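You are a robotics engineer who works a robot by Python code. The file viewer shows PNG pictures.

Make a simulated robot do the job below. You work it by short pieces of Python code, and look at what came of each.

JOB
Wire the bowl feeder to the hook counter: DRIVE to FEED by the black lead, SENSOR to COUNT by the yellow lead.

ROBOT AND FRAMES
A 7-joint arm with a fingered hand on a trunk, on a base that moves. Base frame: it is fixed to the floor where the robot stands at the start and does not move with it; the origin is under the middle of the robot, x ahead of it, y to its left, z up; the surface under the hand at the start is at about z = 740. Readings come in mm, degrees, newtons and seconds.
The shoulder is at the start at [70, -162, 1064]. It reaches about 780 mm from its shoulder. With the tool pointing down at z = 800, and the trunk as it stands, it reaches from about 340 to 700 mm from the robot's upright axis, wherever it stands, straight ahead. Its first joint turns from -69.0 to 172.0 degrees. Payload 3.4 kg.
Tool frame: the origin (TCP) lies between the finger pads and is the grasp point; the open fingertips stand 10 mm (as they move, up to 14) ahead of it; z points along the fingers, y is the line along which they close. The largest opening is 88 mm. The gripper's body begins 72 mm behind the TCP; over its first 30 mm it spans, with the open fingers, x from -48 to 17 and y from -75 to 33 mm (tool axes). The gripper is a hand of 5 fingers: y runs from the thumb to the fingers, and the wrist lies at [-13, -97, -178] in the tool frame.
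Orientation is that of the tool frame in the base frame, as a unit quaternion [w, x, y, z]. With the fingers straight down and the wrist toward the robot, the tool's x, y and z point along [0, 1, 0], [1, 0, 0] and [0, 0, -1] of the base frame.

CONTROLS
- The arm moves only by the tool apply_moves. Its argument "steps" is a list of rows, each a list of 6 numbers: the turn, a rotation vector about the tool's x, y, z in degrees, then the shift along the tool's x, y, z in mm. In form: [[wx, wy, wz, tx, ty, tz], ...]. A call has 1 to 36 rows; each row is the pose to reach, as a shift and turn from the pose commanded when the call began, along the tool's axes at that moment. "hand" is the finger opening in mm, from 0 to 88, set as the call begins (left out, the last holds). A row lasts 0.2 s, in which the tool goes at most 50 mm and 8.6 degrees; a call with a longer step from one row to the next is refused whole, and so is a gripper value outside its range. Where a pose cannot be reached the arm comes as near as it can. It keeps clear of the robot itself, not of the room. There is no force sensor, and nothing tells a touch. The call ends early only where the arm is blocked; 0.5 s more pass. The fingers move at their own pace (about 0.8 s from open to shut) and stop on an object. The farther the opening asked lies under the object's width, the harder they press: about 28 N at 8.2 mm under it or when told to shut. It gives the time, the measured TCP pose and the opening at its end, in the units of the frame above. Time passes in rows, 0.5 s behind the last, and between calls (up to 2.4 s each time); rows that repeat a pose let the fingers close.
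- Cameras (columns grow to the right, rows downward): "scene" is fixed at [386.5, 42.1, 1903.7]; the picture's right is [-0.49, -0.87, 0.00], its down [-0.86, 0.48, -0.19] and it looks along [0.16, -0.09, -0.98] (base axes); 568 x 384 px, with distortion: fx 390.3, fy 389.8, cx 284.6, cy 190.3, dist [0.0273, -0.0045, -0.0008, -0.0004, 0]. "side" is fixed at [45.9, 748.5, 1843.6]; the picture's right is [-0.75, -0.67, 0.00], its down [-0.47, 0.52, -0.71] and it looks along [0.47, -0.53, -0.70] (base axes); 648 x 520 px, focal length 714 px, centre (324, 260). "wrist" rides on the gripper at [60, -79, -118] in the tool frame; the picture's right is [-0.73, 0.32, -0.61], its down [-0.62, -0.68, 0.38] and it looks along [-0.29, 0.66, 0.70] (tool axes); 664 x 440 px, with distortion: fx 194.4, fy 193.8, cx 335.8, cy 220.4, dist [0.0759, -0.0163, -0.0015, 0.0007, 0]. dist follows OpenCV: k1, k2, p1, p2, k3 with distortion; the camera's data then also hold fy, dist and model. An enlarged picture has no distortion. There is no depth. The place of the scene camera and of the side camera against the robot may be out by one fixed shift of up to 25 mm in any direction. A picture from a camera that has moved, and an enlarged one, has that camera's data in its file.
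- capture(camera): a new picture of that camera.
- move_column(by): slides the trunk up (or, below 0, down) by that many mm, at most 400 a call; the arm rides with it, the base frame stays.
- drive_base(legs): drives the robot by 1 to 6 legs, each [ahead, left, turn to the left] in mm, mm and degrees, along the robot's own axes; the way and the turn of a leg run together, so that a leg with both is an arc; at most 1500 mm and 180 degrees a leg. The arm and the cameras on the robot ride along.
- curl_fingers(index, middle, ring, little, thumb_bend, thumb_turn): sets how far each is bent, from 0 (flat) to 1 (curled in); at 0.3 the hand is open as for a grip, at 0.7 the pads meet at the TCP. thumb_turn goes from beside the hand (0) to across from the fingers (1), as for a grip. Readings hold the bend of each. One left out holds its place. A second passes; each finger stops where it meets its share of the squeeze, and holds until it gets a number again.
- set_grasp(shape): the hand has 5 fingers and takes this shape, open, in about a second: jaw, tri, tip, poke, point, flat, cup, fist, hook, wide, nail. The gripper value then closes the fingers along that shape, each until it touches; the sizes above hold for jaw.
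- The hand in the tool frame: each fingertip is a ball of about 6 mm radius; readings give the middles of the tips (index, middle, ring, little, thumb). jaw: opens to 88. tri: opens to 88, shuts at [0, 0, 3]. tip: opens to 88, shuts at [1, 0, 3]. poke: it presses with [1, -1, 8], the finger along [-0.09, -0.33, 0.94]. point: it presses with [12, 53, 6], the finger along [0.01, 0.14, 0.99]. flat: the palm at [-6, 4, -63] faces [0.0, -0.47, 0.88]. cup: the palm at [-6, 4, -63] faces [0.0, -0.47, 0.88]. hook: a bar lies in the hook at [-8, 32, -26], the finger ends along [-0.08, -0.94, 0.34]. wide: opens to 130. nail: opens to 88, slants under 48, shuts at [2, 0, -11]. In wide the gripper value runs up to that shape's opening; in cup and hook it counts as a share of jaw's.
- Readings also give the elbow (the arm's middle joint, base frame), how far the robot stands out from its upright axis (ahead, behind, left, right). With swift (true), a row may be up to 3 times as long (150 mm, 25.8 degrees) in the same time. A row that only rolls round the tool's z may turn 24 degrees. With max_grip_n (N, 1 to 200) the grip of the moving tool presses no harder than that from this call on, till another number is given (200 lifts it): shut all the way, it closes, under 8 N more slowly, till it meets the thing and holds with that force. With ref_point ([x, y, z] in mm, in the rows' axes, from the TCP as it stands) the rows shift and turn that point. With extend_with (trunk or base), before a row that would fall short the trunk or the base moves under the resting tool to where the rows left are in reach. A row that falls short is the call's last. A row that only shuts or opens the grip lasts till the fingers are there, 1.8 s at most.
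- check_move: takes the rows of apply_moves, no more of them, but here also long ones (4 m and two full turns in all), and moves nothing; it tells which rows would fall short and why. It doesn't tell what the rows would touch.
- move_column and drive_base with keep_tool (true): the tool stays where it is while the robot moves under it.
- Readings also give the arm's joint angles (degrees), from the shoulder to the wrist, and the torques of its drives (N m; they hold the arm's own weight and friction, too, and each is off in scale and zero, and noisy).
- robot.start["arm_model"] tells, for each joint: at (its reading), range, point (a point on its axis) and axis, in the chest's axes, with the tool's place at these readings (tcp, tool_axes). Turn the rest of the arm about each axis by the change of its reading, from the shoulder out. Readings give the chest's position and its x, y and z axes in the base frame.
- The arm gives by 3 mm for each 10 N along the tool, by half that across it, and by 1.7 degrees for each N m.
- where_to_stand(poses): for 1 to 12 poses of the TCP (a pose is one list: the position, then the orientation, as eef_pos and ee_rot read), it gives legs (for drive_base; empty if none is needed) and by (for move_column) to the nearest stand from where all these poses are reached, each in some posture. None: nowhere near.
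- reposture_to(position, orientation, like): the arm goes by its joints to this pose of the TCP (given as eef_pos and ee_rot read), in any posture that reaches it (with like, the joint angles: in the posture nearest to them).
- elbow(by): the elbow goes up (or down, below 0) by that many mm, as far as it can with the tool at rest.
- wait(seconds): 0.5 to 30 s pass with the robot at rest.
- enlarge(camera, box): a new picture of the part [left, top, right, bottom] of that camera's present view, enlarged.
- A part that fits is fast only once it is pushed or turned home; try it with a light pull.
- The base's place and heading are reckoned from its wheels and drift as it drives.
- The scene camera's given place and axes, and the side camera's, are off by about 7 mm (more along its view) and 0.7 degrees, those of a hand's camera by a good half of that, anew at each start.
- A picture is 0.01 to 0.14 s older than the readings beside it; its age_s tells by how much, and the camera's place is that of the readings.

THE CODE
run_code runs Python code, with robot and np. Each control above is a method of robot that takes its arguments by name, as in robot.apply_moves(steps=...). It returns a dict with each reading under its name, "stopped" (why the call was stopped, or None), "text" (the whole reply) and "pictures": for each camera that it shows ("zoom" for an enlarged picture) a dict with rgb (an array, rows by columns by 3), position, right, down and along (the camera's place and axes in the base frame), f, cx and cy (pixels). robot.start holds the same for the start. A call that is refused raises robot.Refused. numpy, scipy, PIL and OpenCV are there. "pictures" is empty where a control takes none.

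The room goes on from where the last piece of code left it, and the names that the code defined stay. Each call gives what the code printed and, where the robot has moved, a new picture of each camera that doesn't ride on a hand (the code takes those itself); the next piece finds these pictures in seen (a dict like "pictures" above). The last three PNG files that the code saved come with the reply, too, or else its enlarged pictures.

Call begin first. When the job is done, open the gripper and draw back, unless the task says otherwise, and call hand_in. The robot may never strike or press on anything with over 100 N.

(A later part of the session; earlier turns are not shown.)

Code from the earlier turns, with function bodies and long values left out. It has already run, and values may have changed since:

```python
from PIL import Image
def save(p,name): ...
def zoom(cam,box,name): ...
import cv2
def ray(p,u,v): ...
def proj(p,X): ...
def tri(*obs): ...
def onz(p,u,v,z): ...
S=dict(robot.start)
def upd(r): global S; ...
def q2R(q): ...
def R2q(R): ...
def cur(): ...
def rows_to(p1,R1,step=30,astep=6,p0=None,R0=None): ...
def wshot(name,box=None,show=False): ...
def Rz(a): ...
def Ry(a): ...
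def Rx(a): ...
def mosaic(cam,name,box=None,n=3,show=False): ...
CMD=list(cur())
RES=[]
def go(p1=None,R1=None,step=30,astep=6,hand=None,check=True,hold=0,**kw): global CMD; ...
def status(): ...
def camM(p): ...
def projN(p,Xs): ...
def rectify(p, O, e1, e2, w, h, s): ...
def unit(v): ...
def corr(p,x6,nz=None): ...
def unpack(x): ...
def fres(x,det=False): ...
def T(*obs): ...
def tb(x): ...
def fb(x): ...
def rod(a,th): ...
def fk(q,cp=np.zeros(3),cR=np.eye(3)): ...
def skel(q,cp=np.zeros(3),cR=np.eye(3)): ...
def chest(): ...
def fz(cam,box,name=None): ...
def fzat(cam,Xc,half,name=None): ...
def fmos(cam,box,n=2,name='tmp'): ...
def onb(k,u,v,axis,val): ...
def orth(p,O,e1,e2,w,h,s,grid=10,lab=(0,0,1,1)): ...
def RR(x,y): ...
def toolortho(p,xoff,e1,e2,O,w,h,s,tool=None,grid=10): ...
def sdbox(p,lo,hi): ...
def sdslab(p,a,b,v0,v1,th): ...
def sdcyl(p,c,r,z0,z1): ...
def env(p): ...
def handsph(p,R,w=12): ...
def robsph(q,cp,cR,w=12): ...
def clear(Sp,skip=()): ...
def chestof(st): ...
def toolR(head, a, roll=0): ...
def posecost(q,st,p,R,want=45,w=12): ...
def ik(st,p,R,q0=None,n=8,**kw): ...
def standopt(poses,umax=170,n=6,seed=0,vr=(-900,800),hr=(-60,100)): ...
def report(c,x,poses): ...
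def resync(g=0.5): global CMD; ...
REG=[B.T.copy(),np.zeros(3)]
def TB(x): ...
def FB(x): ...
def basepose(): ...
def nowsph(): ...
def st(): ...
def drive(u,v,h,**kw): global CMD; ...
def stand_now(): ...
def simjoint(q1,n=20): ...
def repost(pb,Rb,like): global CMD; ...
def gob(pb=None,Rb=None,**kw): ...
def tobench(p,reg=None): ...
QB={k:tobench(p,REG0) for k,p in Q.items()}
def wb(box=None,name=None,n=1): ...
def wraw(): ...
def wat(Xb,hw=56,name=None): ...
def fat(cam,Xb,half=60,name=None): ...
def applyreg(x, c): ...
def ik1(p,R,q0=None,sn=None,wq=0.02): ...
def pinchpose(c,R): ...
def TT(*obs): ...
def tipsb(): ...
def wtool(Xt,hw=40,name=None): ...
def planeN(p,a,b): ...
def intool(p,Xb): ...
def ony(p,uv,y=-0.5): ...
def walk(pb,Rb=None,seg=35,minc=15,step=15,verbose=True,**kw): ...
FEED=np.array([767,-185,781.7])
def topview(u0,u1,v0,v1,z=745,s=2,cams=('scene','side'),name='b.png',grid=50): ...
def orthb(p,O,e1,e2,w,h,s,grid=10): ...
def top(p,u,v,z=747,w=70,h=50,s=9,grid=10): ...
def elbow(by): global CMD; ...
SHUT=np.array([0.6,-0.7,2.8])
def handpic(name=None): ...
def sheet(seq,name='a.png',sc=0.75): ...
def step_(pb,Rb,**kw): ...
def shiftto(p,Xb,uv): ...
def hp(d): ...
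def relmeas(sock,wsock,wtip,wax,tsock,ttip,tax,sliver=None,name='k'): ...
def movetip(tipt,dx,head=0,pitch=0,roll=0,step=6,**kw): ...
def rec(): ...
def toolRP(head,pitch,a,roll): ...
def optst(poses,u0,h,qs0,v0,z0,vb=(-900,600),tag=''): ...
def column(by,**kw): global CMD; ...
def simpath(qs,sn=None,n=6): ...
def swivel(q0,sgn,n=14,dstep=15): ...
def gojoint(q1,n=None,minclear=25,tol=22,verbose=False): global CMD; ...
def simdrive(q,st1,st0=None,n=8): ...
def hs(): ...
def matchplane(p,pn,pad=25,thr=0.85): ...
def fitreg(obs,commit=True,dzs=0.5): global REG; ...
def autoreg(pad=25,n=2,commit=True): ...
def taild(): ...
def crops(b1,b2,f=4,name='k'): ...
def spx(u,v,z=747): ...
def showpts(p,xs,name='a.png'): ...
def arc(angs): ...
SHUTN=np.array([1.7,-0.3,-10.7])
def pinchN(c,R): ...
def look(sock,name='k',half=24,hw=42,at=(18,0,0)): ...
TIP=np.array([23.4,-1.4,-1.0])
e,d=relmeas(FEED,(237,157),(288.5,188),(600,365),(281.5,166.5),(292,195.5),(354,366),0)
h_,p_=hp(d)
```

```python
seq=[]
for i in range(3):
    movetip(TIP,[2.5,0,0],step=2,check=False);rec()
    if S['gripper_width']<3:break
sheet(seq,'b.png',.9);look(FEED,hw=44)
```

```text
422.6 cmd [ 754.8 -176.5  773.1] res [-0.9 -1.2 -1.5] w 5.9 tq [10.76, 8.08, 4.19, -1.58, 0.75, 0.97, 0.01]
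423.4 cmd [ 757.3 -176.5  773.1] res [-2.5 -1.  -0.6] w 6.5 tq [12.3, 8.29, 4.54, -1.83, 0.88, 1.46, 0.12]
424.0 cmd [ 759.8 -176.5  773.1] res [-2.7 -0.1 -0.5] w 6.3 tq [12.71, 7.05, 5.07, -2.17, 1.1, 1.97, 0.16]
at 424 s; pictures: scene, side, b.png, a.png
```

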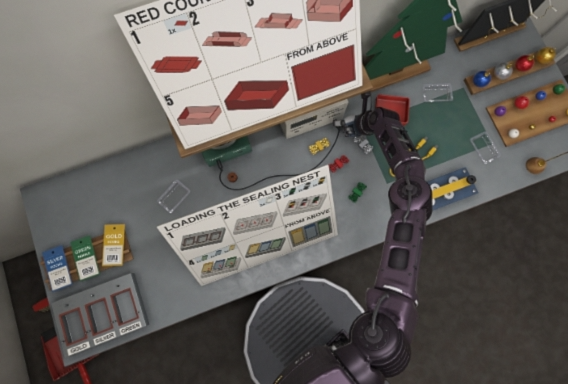

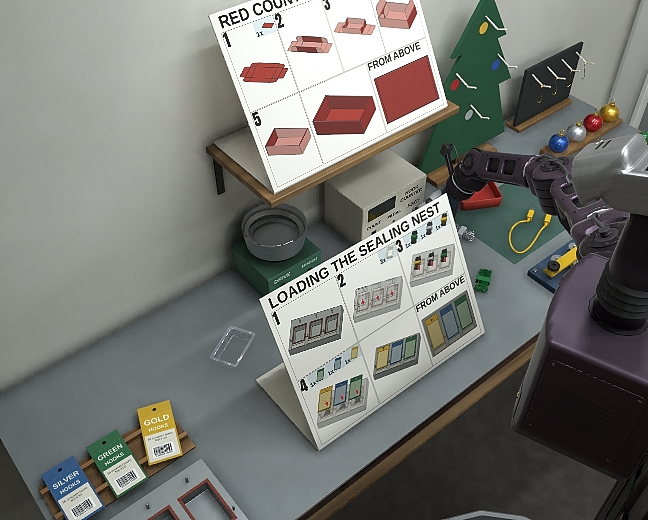

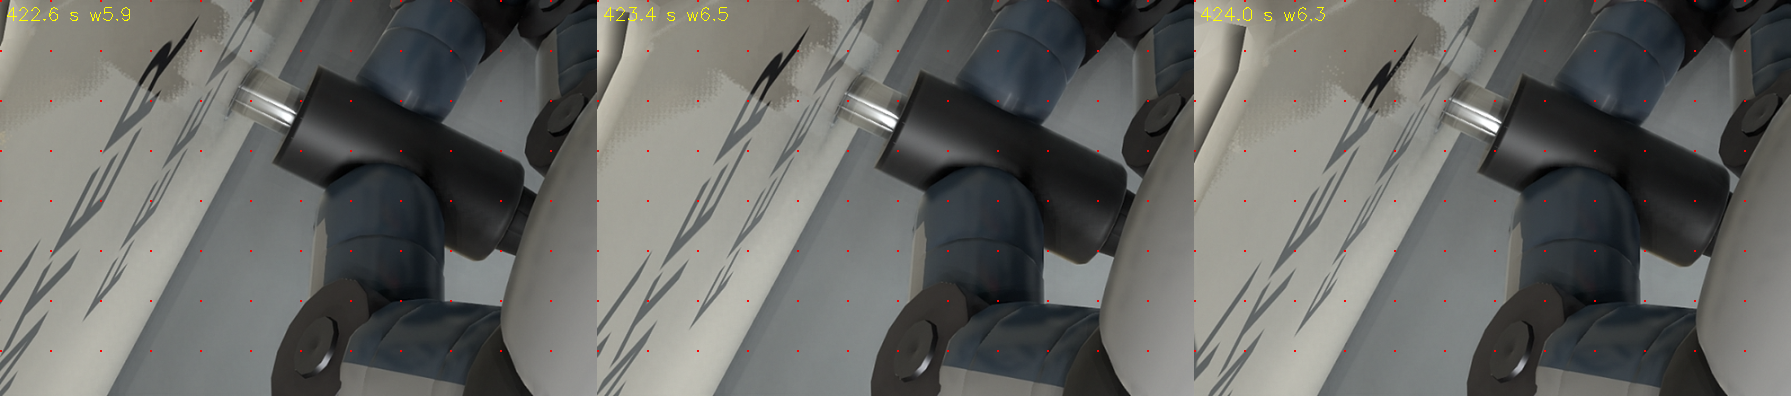

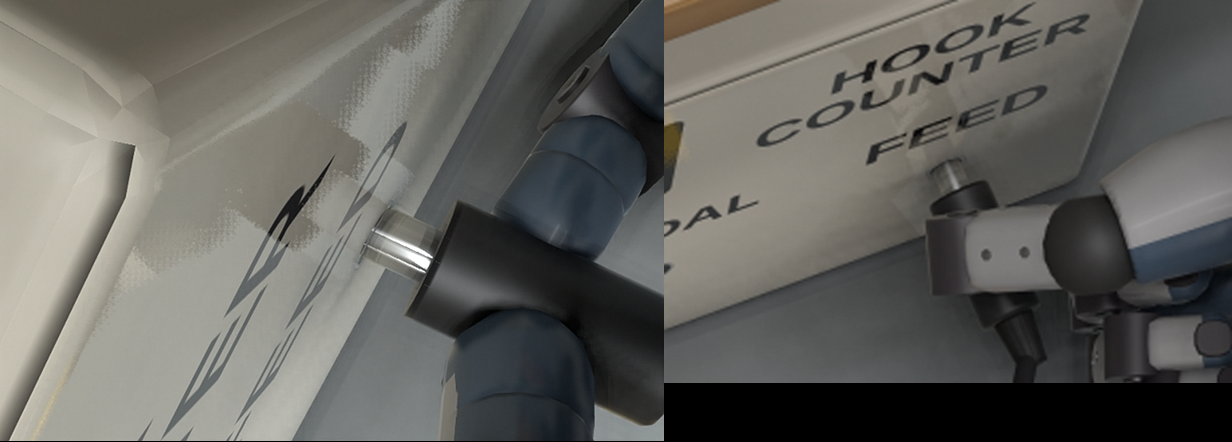

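```python
def backmeas(sock,wsock,wpt,tsock,tpt,name='k'):
    p=shiftto(QB[name],sock,wsock);q=shiftto(QB[name+'t'],sock,tsock)
    for c,s_,x in((p,wsock,wpt),(q,tsock,tpt)):
        a=projN(c,sock-[30,0,0])[0]-s_;b=np.array(x)-s_;n=planeN(c,s_,x)
        print('expected dir %.1f seen %.1f'%(np.degrees(np.arctan2(a[1],a[0])),np.degrees(np.arctan2(b[1],b[0]))),'plane normal',n)
    d=unit(np.cross(planeN(p,wsock,wpt),planeN(q,tsock,tpt)));d*=np.sign(d[0]);print('axis',hp(d))
backmeas(FEED,(376.5,235),(376.5+200,235+200*0.475),(281.5,166.5),(350,325))
crops((340,170),(250,140))
```

```text
expected dir 30.4 seen 25.4 plane normal [-0.08  0.92  0.37]
expected dir 66.8 seen 66.6 plane normal [-0.    0.97 -0.25]
axis [2.1 7.7]
at 424 s; pictures: a.png
```

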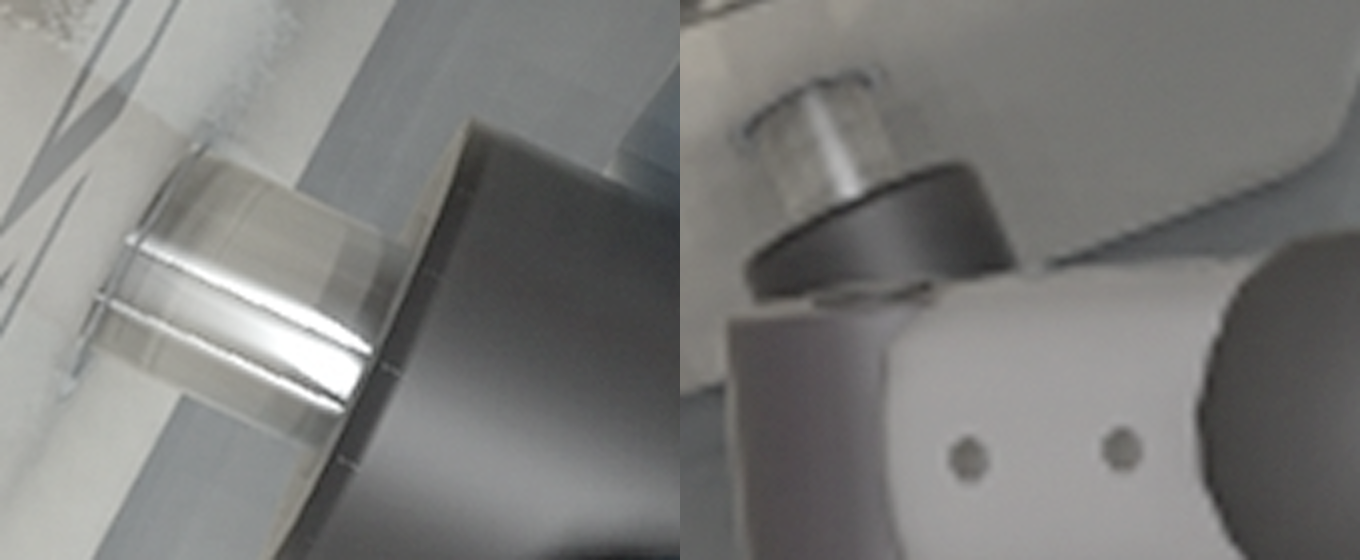

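```python
seq=[];MOUTH=np.array([20,-2,-4.])
movetip(MOUTH,[0,0.2,0.8],-1.5,-4.5,check=False);rec()
movetip(TIP,[2,0,0],step=2,check=False);rec()
movetip(TIP,[2,0,0],step=2,check=False);rec()
sheet(seq,'b.png',.9);look(FEED,hw=44);st()
```

```text
424.7 cmd [ 759.3 -175.9  775.2] res [-3.  -2.8 -2.4] w 6.4 tq [12.93, 6.85, 3.82, -2.24, 0.94, 1.56, 0.16]
425.9 cmd [ 761.3 -175.9  775.2] res [-1.9 -1.2 -1. ] w 6.4 tq [13.6, 6.6, 5.02, -2.16, 1.11, 1.87, 0.22]
426.7 cmd [ 763.3 -175.9  775.2] res [-3.5 -1.3 -1.3] w 5.9 tq [13.51, 7.06, 3.96, -1.33, 1.14, 1.73, 0.18]
tcp [ 759.7 -177.2  773.9] res [-3.7 -0.8 -1.3  0.2  0.3 -0. ] w 5.9 J [ 57  58 -84  28 129 -52  77] elbow [ 453. -175. 1050.] cz 1151.7 | arm [(29.7, 'tree', 2), (32.1, 'counter', 0)] hand [(4.5, 'counter', 0), (11.3, 'table', 2)]
at 427 s; pictures: scene, side, b.png, a.png
```

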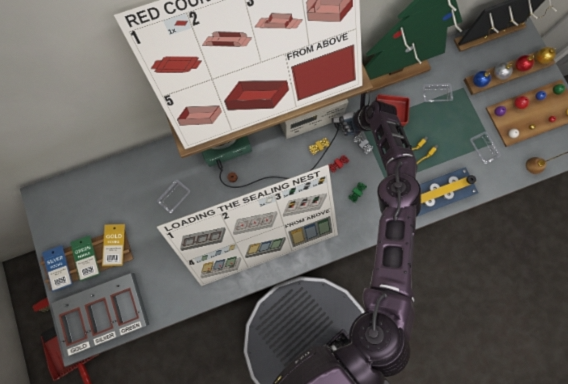

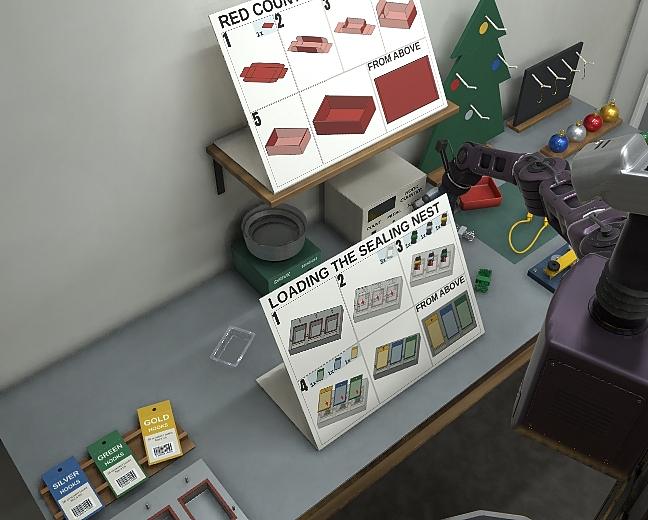

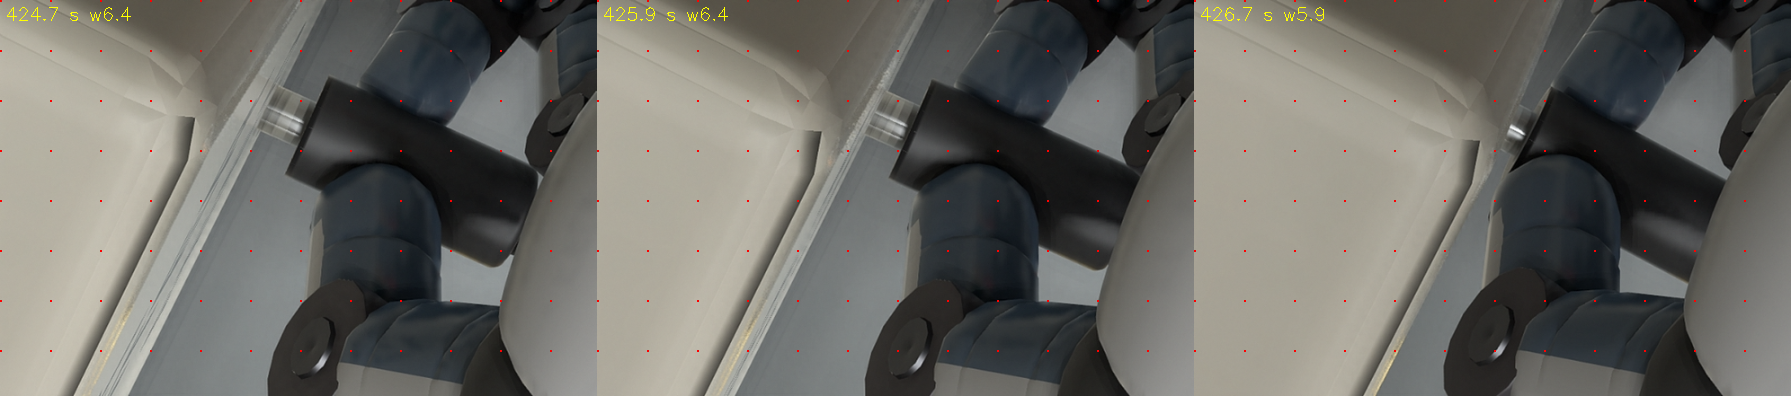

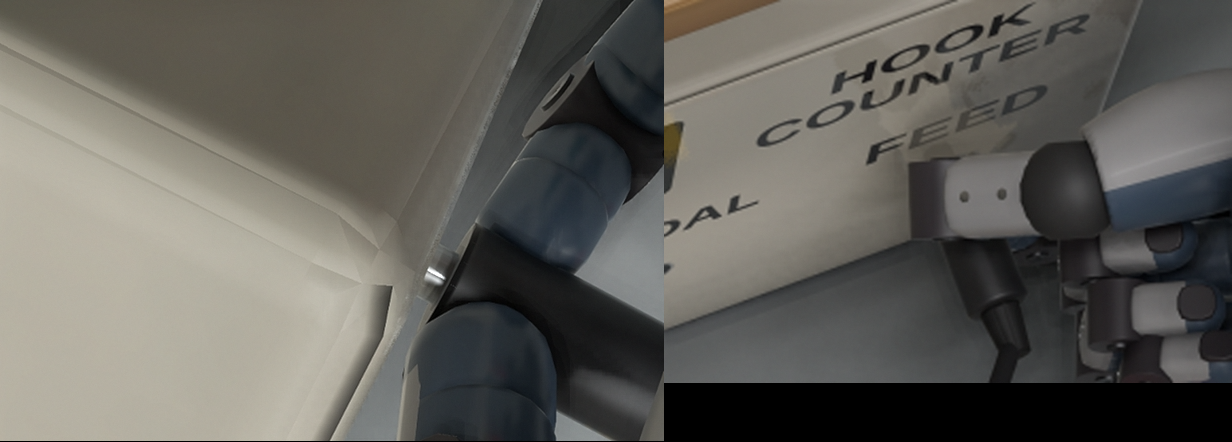

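```python
seq=[]
movetip(TIP,[-4,0,-0.5],step=2,check=False);rec()
go(hand=16,hold=2,check=False);rec();print(tipsb()[[0,4]])
sheet(seq,'b.png',.9);look(FEED,hw=44)
```

```text
427.9 cmd [ 759.3 -175.9  774.7] res [-0.8 -1.9 -2.5] w 5.8 tq [11.56, 7.68, 3.71, -1.99, 0.92, 1.14, 0.12]
430.3 cmd [ 759.3 -175.9  774.7] res [ 0.2  0.3 -0.9] w 17.0 tq [9.29, 8.63, 1.79, -1.49, 0.28, 0.29, 0.03]
[[ 757.09 -192.06  767.61]
 [ 757.15 -178.11  792.45]]
at 430 s; pictures: scene, side, b.png, a.png
```

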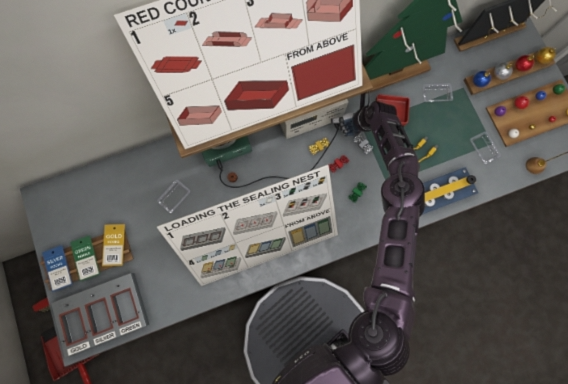

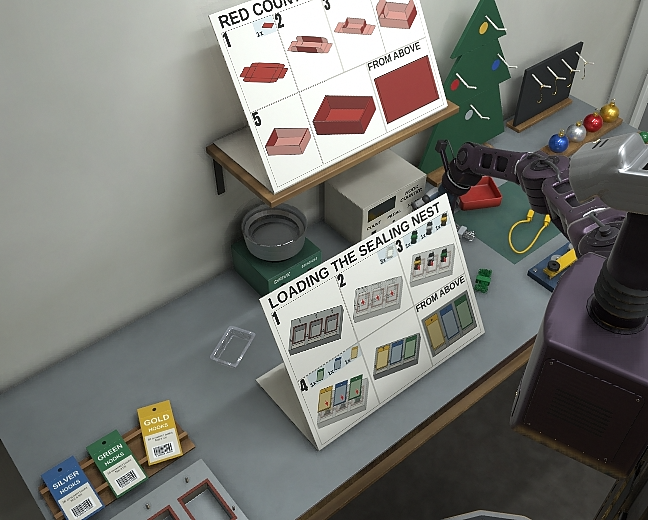

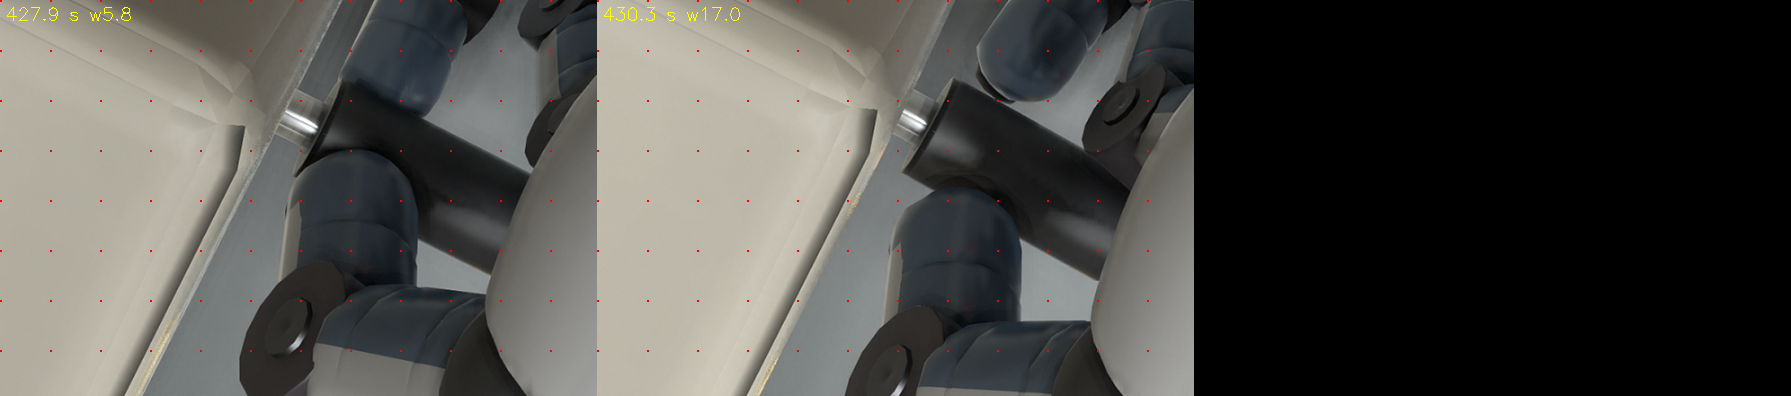

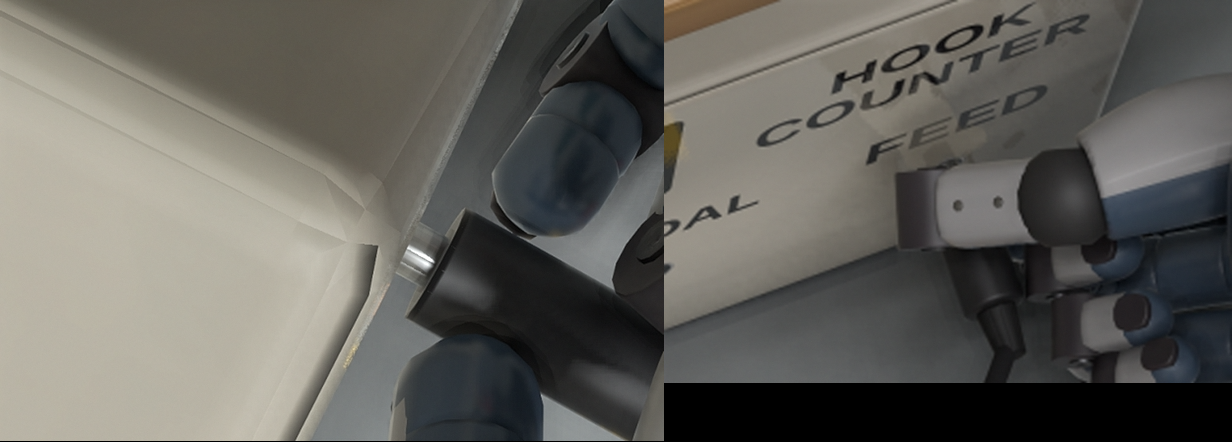

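```python
go(hand=21,hold=1,check=False)
gob(TB(CMD[0])+[-29,0,0.8],step=6);st();print(tipsb()[[0,4]],tipsb()[[0,4]].mean(0))
look(FEED,hw=50,at=(12,0,-4))
for nm in('k','kt'):print([np.round(projN(QB[nm],x)[0],1).tolist() for x in(FEED,FEED-[31,0,0],FEED-[41,0,0],*tipsb()[[0,4]])])
```

```text
tcp [ 730.1 -176.   774.3] res [-0.2 -0.  -1.2  0.1  0.2 -0.3] w 21.0 J [ 57  69 -91  50 129 -42  86] elbow [ 425. -219. 1077.] cz 1153.9 | arm [(48.2, 'counter', 2), (49.6, 'tree', 2)] hand [(7.9, 'silver', 2), (10.9, 'table', 1)]
[[ 728.64 -193.76  765.9 ]
 [ 727.66 -176.85  794.99]] [ 728.15 -185.3   780.45]
[[118.9, 103.3], [366.8, 229.2], [447.0, 270.0], [469.9, 153.1], [387.2, 375.1]]
[[280.1, 165.3], [341.9, 309.2], [362.0, 355.9], [388.3, 357.2], [327.6, 337.8]]
at 433 s; pictures: scene, side, a.png
```

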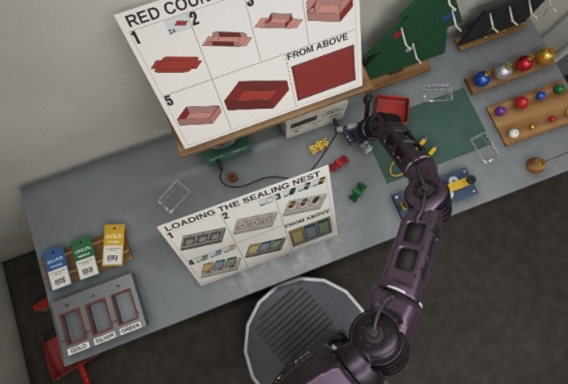

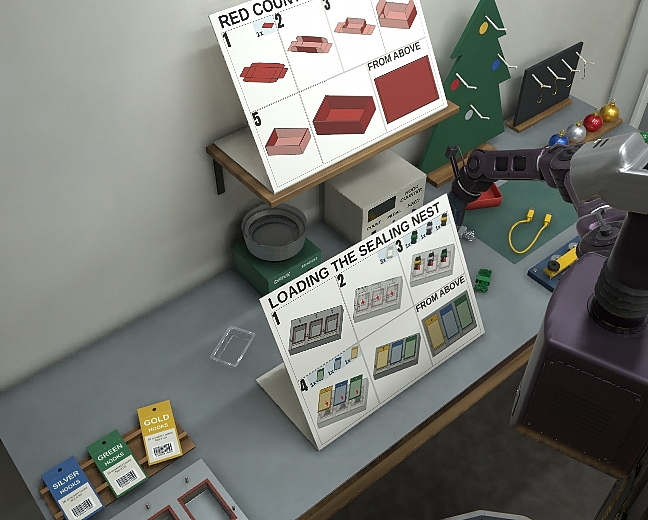

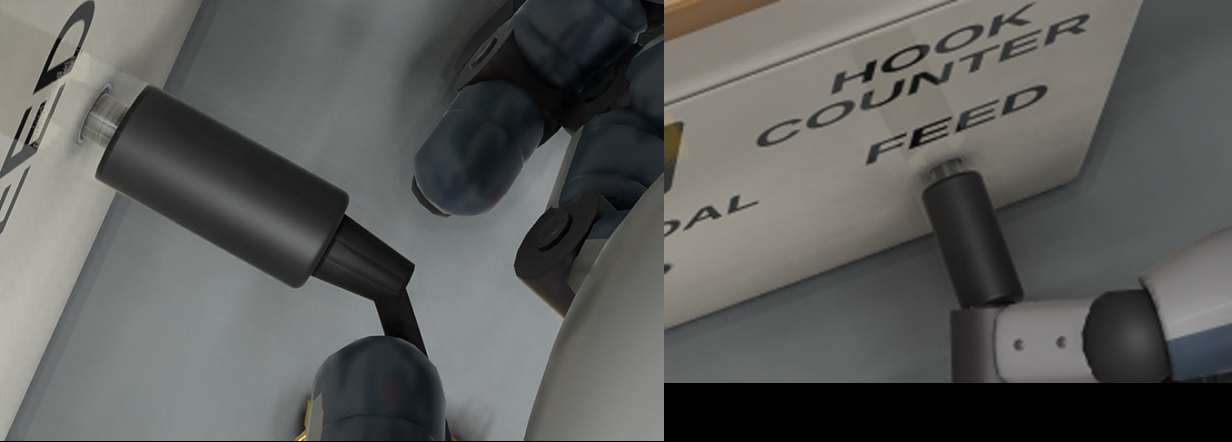

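```python
st()
print(tipsb())
```

```text
tcp [ 730.1 -176.   774.3] res [-0.2 -0.  -1.2  0.1  0.2 -0.3] w 21.0 J [ 57  69 -91  50 129 -42  86] elbow [ 425. -219. 1077.] cz 1153.9 | arm [(48.2, 'counter', 2), (49.6, 'tree', 2)] hand [(7.9, 'silver', 2), (10.9, 'table', 1)]
[[ 728.64 -193.76  765.9 ]
 [ 708.59 -202.91  795.86]
 [ 693.51 -202.1   797.21]
 [ 682.3  -204.49  798.88]
 [ 727.66 -176.85  794.99]]
at 433 s; pictures: none, as the robot has not moved
```

```python
look(FEED)
print(TB(CMD[0]), REG[0]@CMD[1])
print(SHUT,SHUTN)
```

```text
[ 730.29 -175.89  775.49] [[ 0.93  0.03  0.37]
 [-0.29 -0.55  0.78]
 [ 0.23 -0.83 -0.5 ]]
[ 0.6 -0.7  2.8] [  1.7  -0.3 -10.7]
at 433 s; pictures: a.png
```

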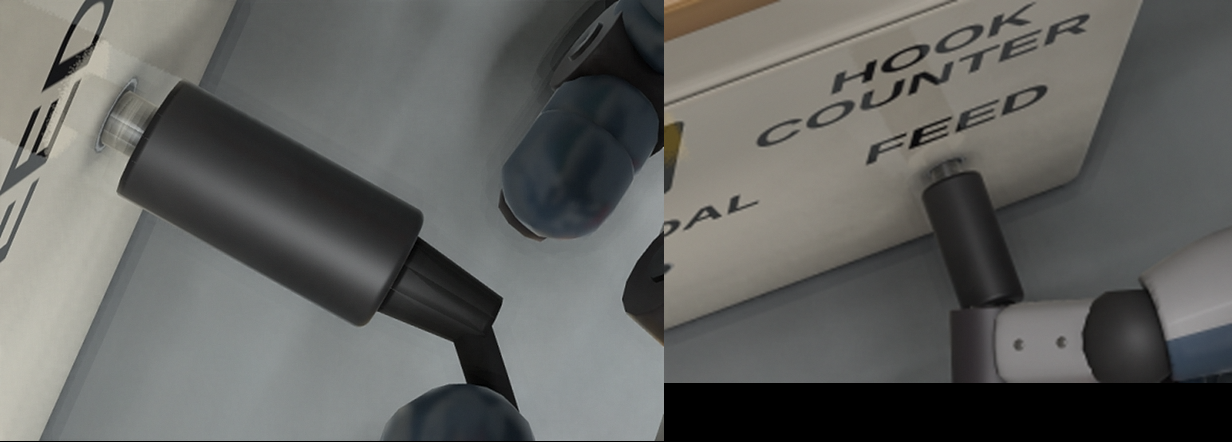

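```python
p=TB(CMD[0]);gob(p+[5,0,1.0],step=3,hold=1)
go(hand=13,hold=3,check=False,max_grip_n=8)
st();t=tipsb();print(t[[0,4]],t[[0,4]].mean(0))
look(FEED)
```

```text
tcp [ 734.9 -175.8  777.1] res [-0.4  0.2  0.6  0.1  0.2 -0.1] w 13.8 J [ 57  68 -91  48 129 -44  85] elbow [ 429. -215. 1075.] cz 1153.9 | arm [(45.8, 'tree', 2), (47.9, 'counter', 2)] hand [(14.4, 'silver', 2), (15.0, 'table', 2)]
[[ 733.01 -191.35  771.41]
 [ 732.54 -177.22  793.47]] [ 732.78 -184.28  782.44]
at 435 s; pictures: scene, side, a.png
```

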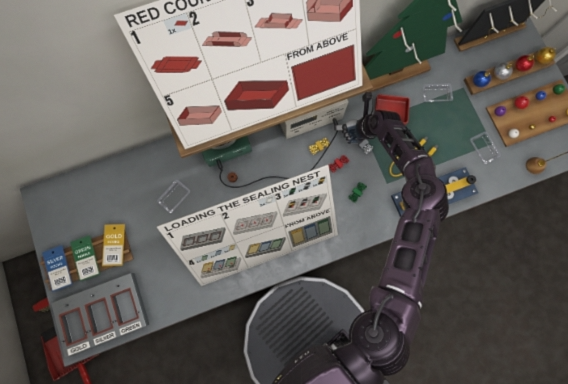

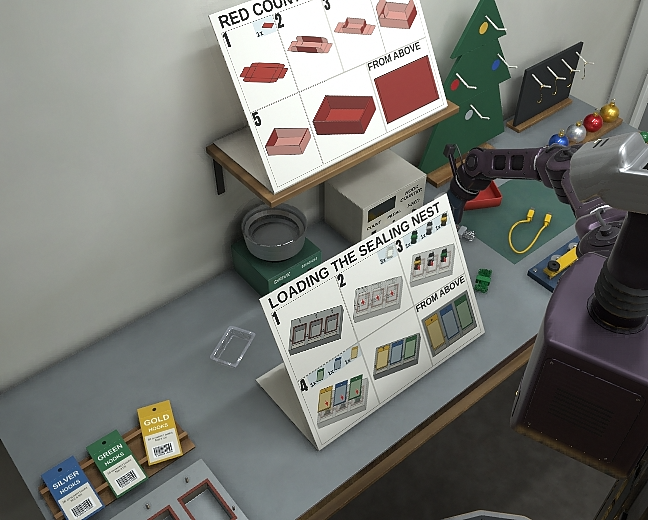

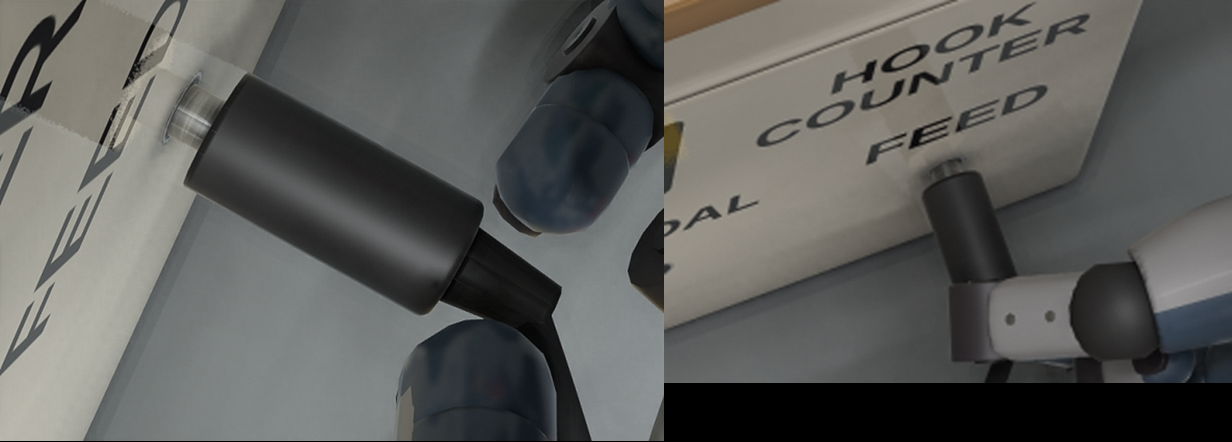

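```python
p=QB['k'];q=QB['kt']
print('pred socket',projN(p,FEED),'tips',projN(p,tipsb()[[0,4]]))
for nm,px in (('socket',(183,109)),('rear',(457,258)),('tail',(552,305))):
    print(nm,onz(p,*px,781.7))
for nm,px in (('socket',(281.5,166.5)),('mid',(317,275))):
    print('scene',nm,onz(q,*px,781.7))
t=tipsb();print('index seen',onz(p,560,170,t[0][2]),'thumb seen',onz(p,477,397,t[4][2]),t[[0,4]])
```

```text
pred socket (array([205.77, 115.25]), array(142.98)) tips (array([[567.78, 189.09],
       [483.83, 405.89]]), array([150.93, 133.37]))
socket [ 769.19 -184.53  781.7 ]
rear [ 740.02 -183.68  781.7 ]
tail [ 730.13 -183.8   781.7 ]
scene socket [ 766.75 -185.15  781.7 ]
scene mid [ 744.09 -183.17  781.7 ]
index seen [ 734.57 -192.75  771.41] thumb seen [ 733.43 -177.68  793.47] [[ 733.01 -191.35  771.41]
 [ 732.54 -177.22  793.47]]
at 435 s; pictures: none, as the robot has not moved
```

```python
p=TB(CMD[0]);gob(p+[-0.3,1.3,-0.8],step=3,hold=1)
go(hand=6.5,hold=4,check=False,max_grip_n=25)
st();t=tipsb();print(t[[0,4]],t[[0,4]].mean(0),np.linalg.norm(t[0]-t[4])-12)
look(FEED)
```

```text
tcp [ 734.7 -173.5  775.8] res [-0.1  1.1  0.1  0.1  0.2 -0.1] w 6.7 J [ 57  68 -91  48 129 -43  85] elbow [ 429. -215. 1075.] cz 1153.9 | arm [(46.4, 'counter', 2), (47.2, 'tree', 2)] hand [(13.4, 'silver', 2), (13.9, 'table', 2)]
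[[ 733.81 -187.06  773.44]
 [ 731.87 -178.58  790.19]] [ 732.84 -182.82  781.82] 6.872996582418963
at 437 s; pictures: scene, side, a.png
```

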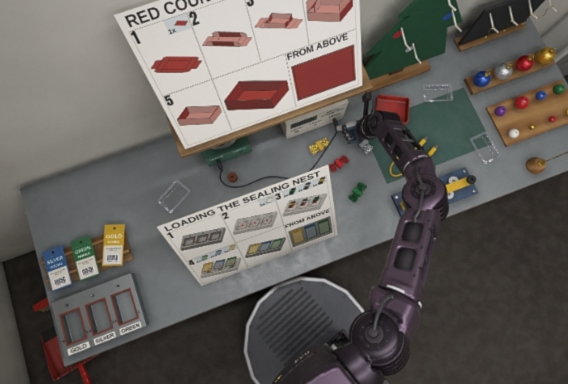

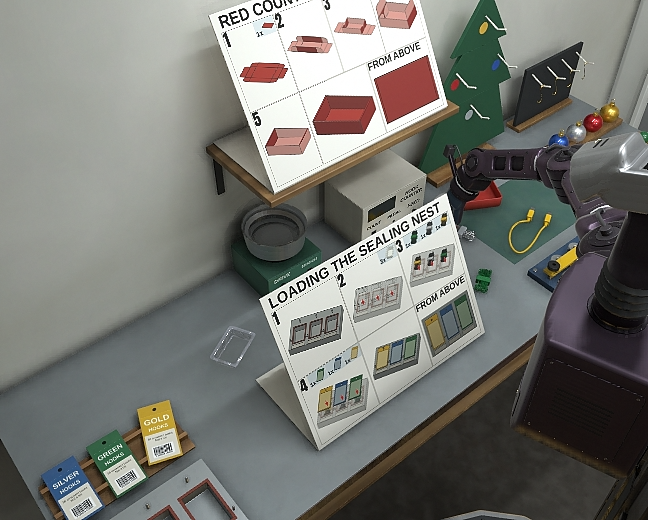

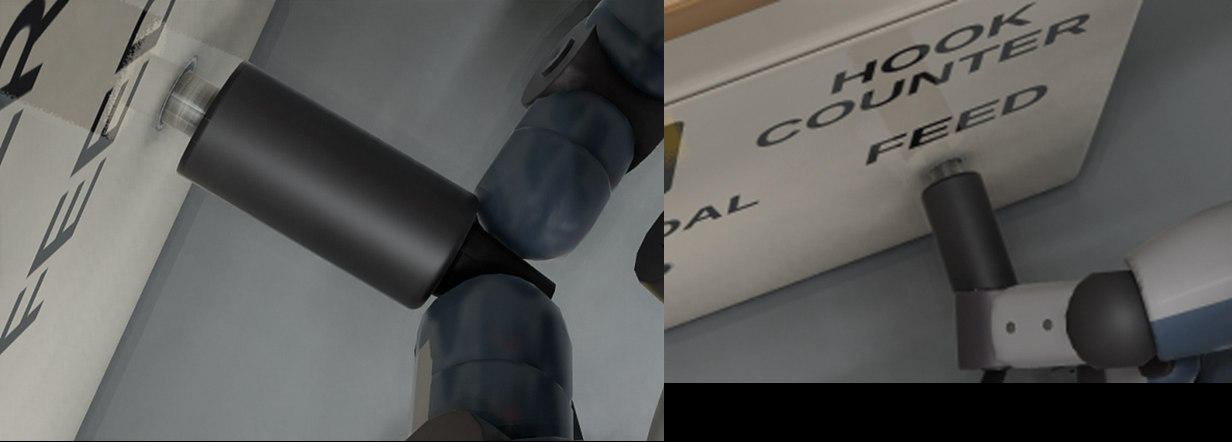

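```python
seq=[]
p0=TB(CMD[0]).copy()
for d in (2,4,6):
    gob(p0+[d,0,0],step=2,hold=1)
    t=tipsb();print(d,np.round(RES[-1],1),S['gripper_width'],t[[0,4]].mean(0))
    seq.append(wtool((18,0,0),42,'k')['rgb'])
look(FEED)
Image.fromarray(np.hstack([cv2.resize(s,None,fx=.66,fy=.66) for s in seq])).save('b.png')
```

```text
2 [-1.   0.9  0.2  0.1  0.2 -0.1] 7.2 [ 734.43 -182.62  782.18]
4 [-1.3 -0.1  0.3  0.1  0.2 -0.1] 7.0 [ 736.3  -183.65  782.28]
6 [-1.1 -0.5 -0.9  0.1  0.2 -0.1] 7.1 [ 738.24 -184.46  780.63]
at 440 s; pictures: scene, side, a.png, b.png
```

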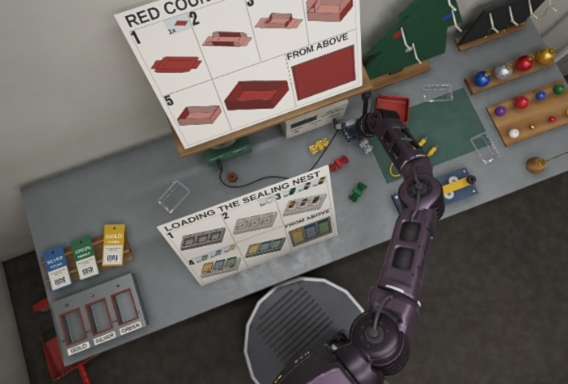

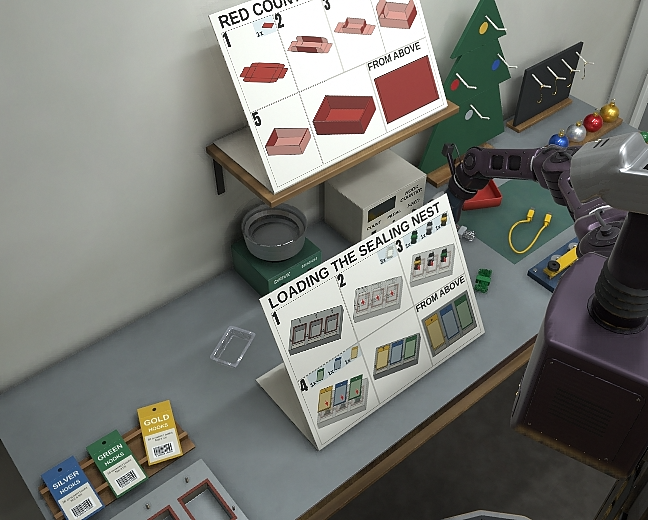

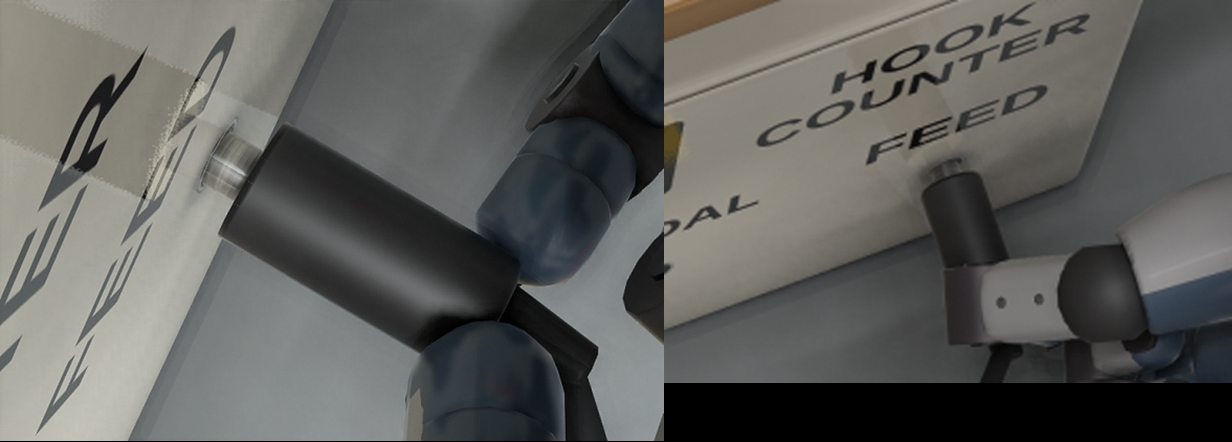

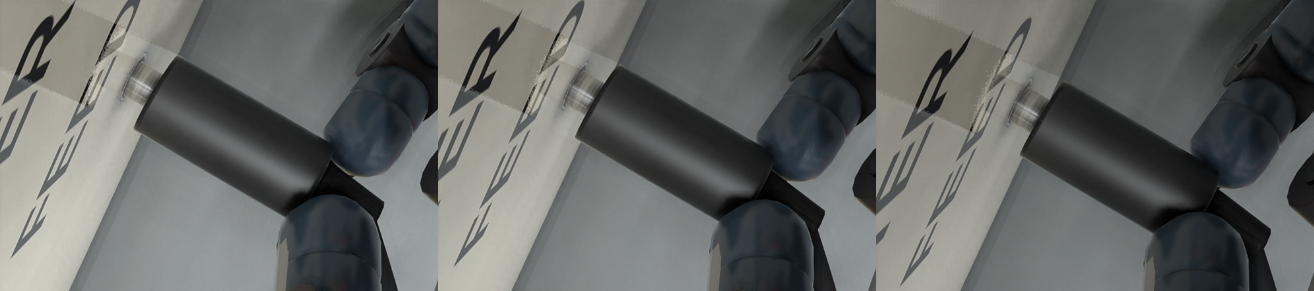

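```python
p=QB['k'];q=QB['kt']
print(np.array(S['fingertips']),S['gripper_width'],{k:v for k,v in S.items() if 'bend' in k or 'torq' in k})
t=tipsb();print('pred socket',projN(p,FEED),'tips',projN(p,t[[0,4]]))
for nm,px in (('socket',(218,155)),('rear',(487,298)),('tail',(588,358))):
    print(nm,onz(p,*px,781.7))
print('index seen',onz(p,548,218,t[0][2]),'thumb seen',onz(p,487,400,t[4][2]),t[[0,4]])
fat('scene',FEED+[-28,0,0],16,'z1');fat('side',FEED+[-28,0,0],16,'z2')
Image.fromarray(QB['z1']['rgb']).save('a.png');Image.fromarray(QB['z2']['rgb']).save('b.png')
```

```text
[[  2.2  10.6 -10.1]
 [ -7.   -3.7 -39.9]
 [-20.7  -6.3 -47.6]
 [-30.6  -7.9 -51.8]
 [  2.7 -10.3 -11.3]] 7.1 {'bend': [0.73, 0.93, 0.95, 0.96, 0.5, 1.0], 'joint torques': [8.76, 7.65, 3.39, -1.59, 0.46, 0.57, 0.02]}
pred socket (array([244.4 , 142.53]), array(141.87)) tips (array([[551.38, 206.56],
       [489.7 , 372.39]]), array([150.13, 135.37]))
socket [ 768.72 -182.72  781.7 ]
rear [ 740.62 -182.16  781.7 ]
tail [ 729.8 -181.4  781.7]
index seen [ 738.3  -188.45  771.55] thumb seen [ 736.99 -176.77  789.71] [[ 738.54 -189.66  771.55]
 [ 737.94 -179.26  789.71]]
at 440 s; pictures: a.png, b.png
```

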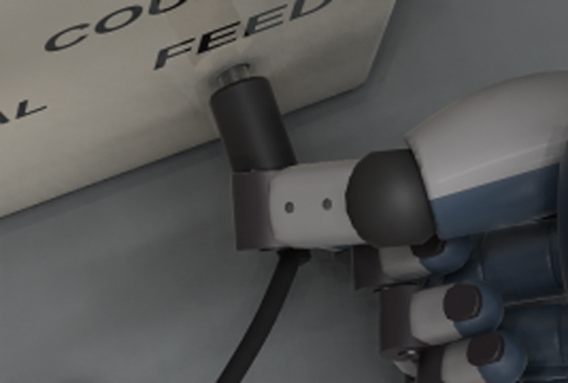

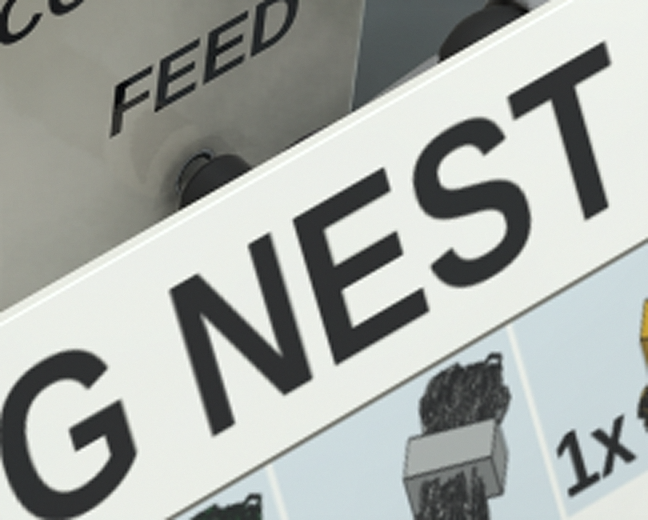

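```python
go(hand=0,hold=3,check=False,max_grip_n=25)
seq=[wtool((18,0,0),42,'k')['rgb']]
print(np.array(S['fingertips'])[[0,4]],S['gripper_width'],np.round(RES[-1],1))
for d in (7.5,9):
    gob(p0+[d,0,0],step=2,hold=1)
    t=tipsb();print(d,np.round(RES[-1],1),S['gripper_width'],t[[0,4]].mean(0),np.array(S['fingertips'])[[0,4]].ravel())
    seq.append(wtool((18,0,0),42,'k')['rgb'])
look(FEED)
Image.fromarray(np.hstack([cv2.resize(s,None,fx=.66,fy=.66) for s in seq])).save('b.png')
```

```text
[[  2.3   9.8 -10.1]
 [  1.7 -10.6 -11.7]] 5.5 [-1.1 -0.6 -0.8  0.1  0.2 -0.3]
7.5 [-2.5 -0.2 -0.9  0.   0.2 -0.1] 5.5 [ 737.82 -184.05  781.1 ] [  2.3   9.8 -10.1   1.7 -10.6 -11.7]
9 [-3.6 -0.4 -1.   0.1  0.3 -0.2] 5.4 [ 737.95 -184.49  779.92] [  2.3   9.8 -10.1   0.7  -8.7 -11. ]
at 442 s; pictures: scene, side, a.png, b.png
```

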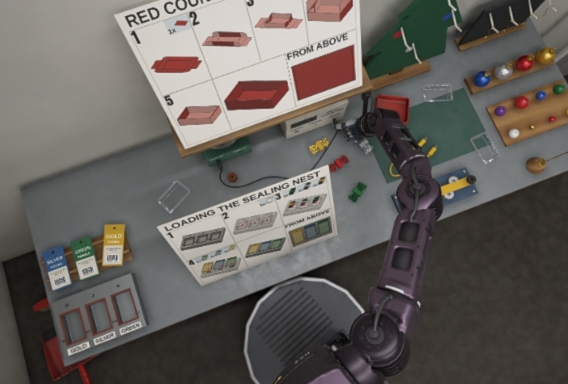

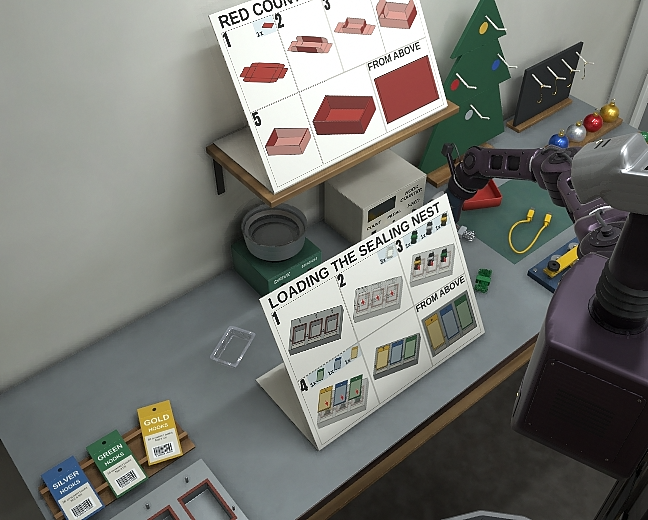

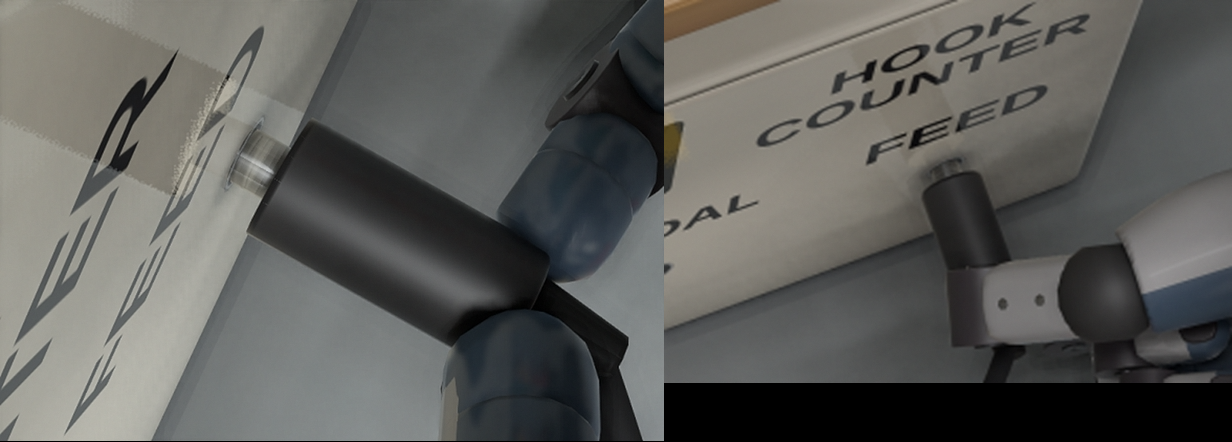

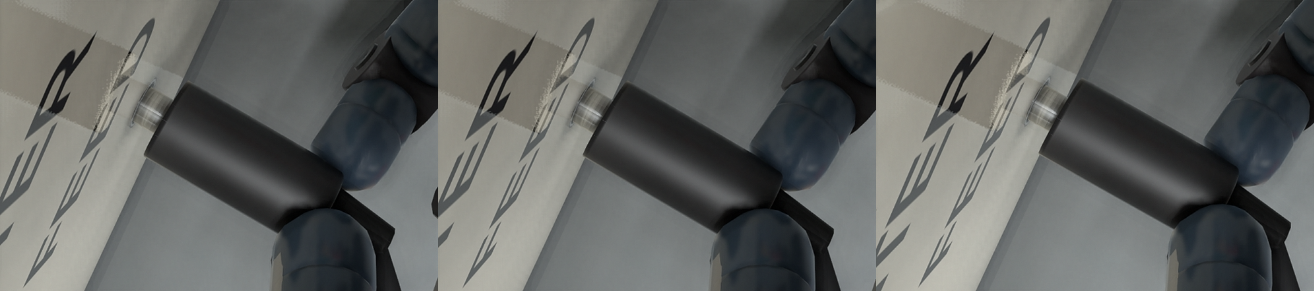

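```python
p=QB['k'];q=QB['kt']
print(S['joint torques'])
z=wat(FEED+[-14,0,0],32,'z1');z2=fat('scene',FEED+[-12,0,0],10,'z2')
print(z['rgb'].shape,z2['rgb'].shape)
def axpts(c):
    return projN(c,np.array([FEED,FEED-[30,0,0]]))[0]
print(axpts(z),axpts(z2))
Image.fromarray(z['rgb']).resize((1328,880),Image.BICUBIC).save('a.png');Image.fromarray(z2['rgb']).resize((1136,768),Image.BICUBIC).save('b.png')
```

```text
[10.64, 7.18, 5.25, -2.79, 0.79, 1.53, 0.11]
(441, 664, 3) (383, 568, 3)
[[158.22 136.84]
 [531.48 326.49]] [[259.69 121.95]
 [319.54 261.14]]
at 442 s; pictures: a.png, b.png
```

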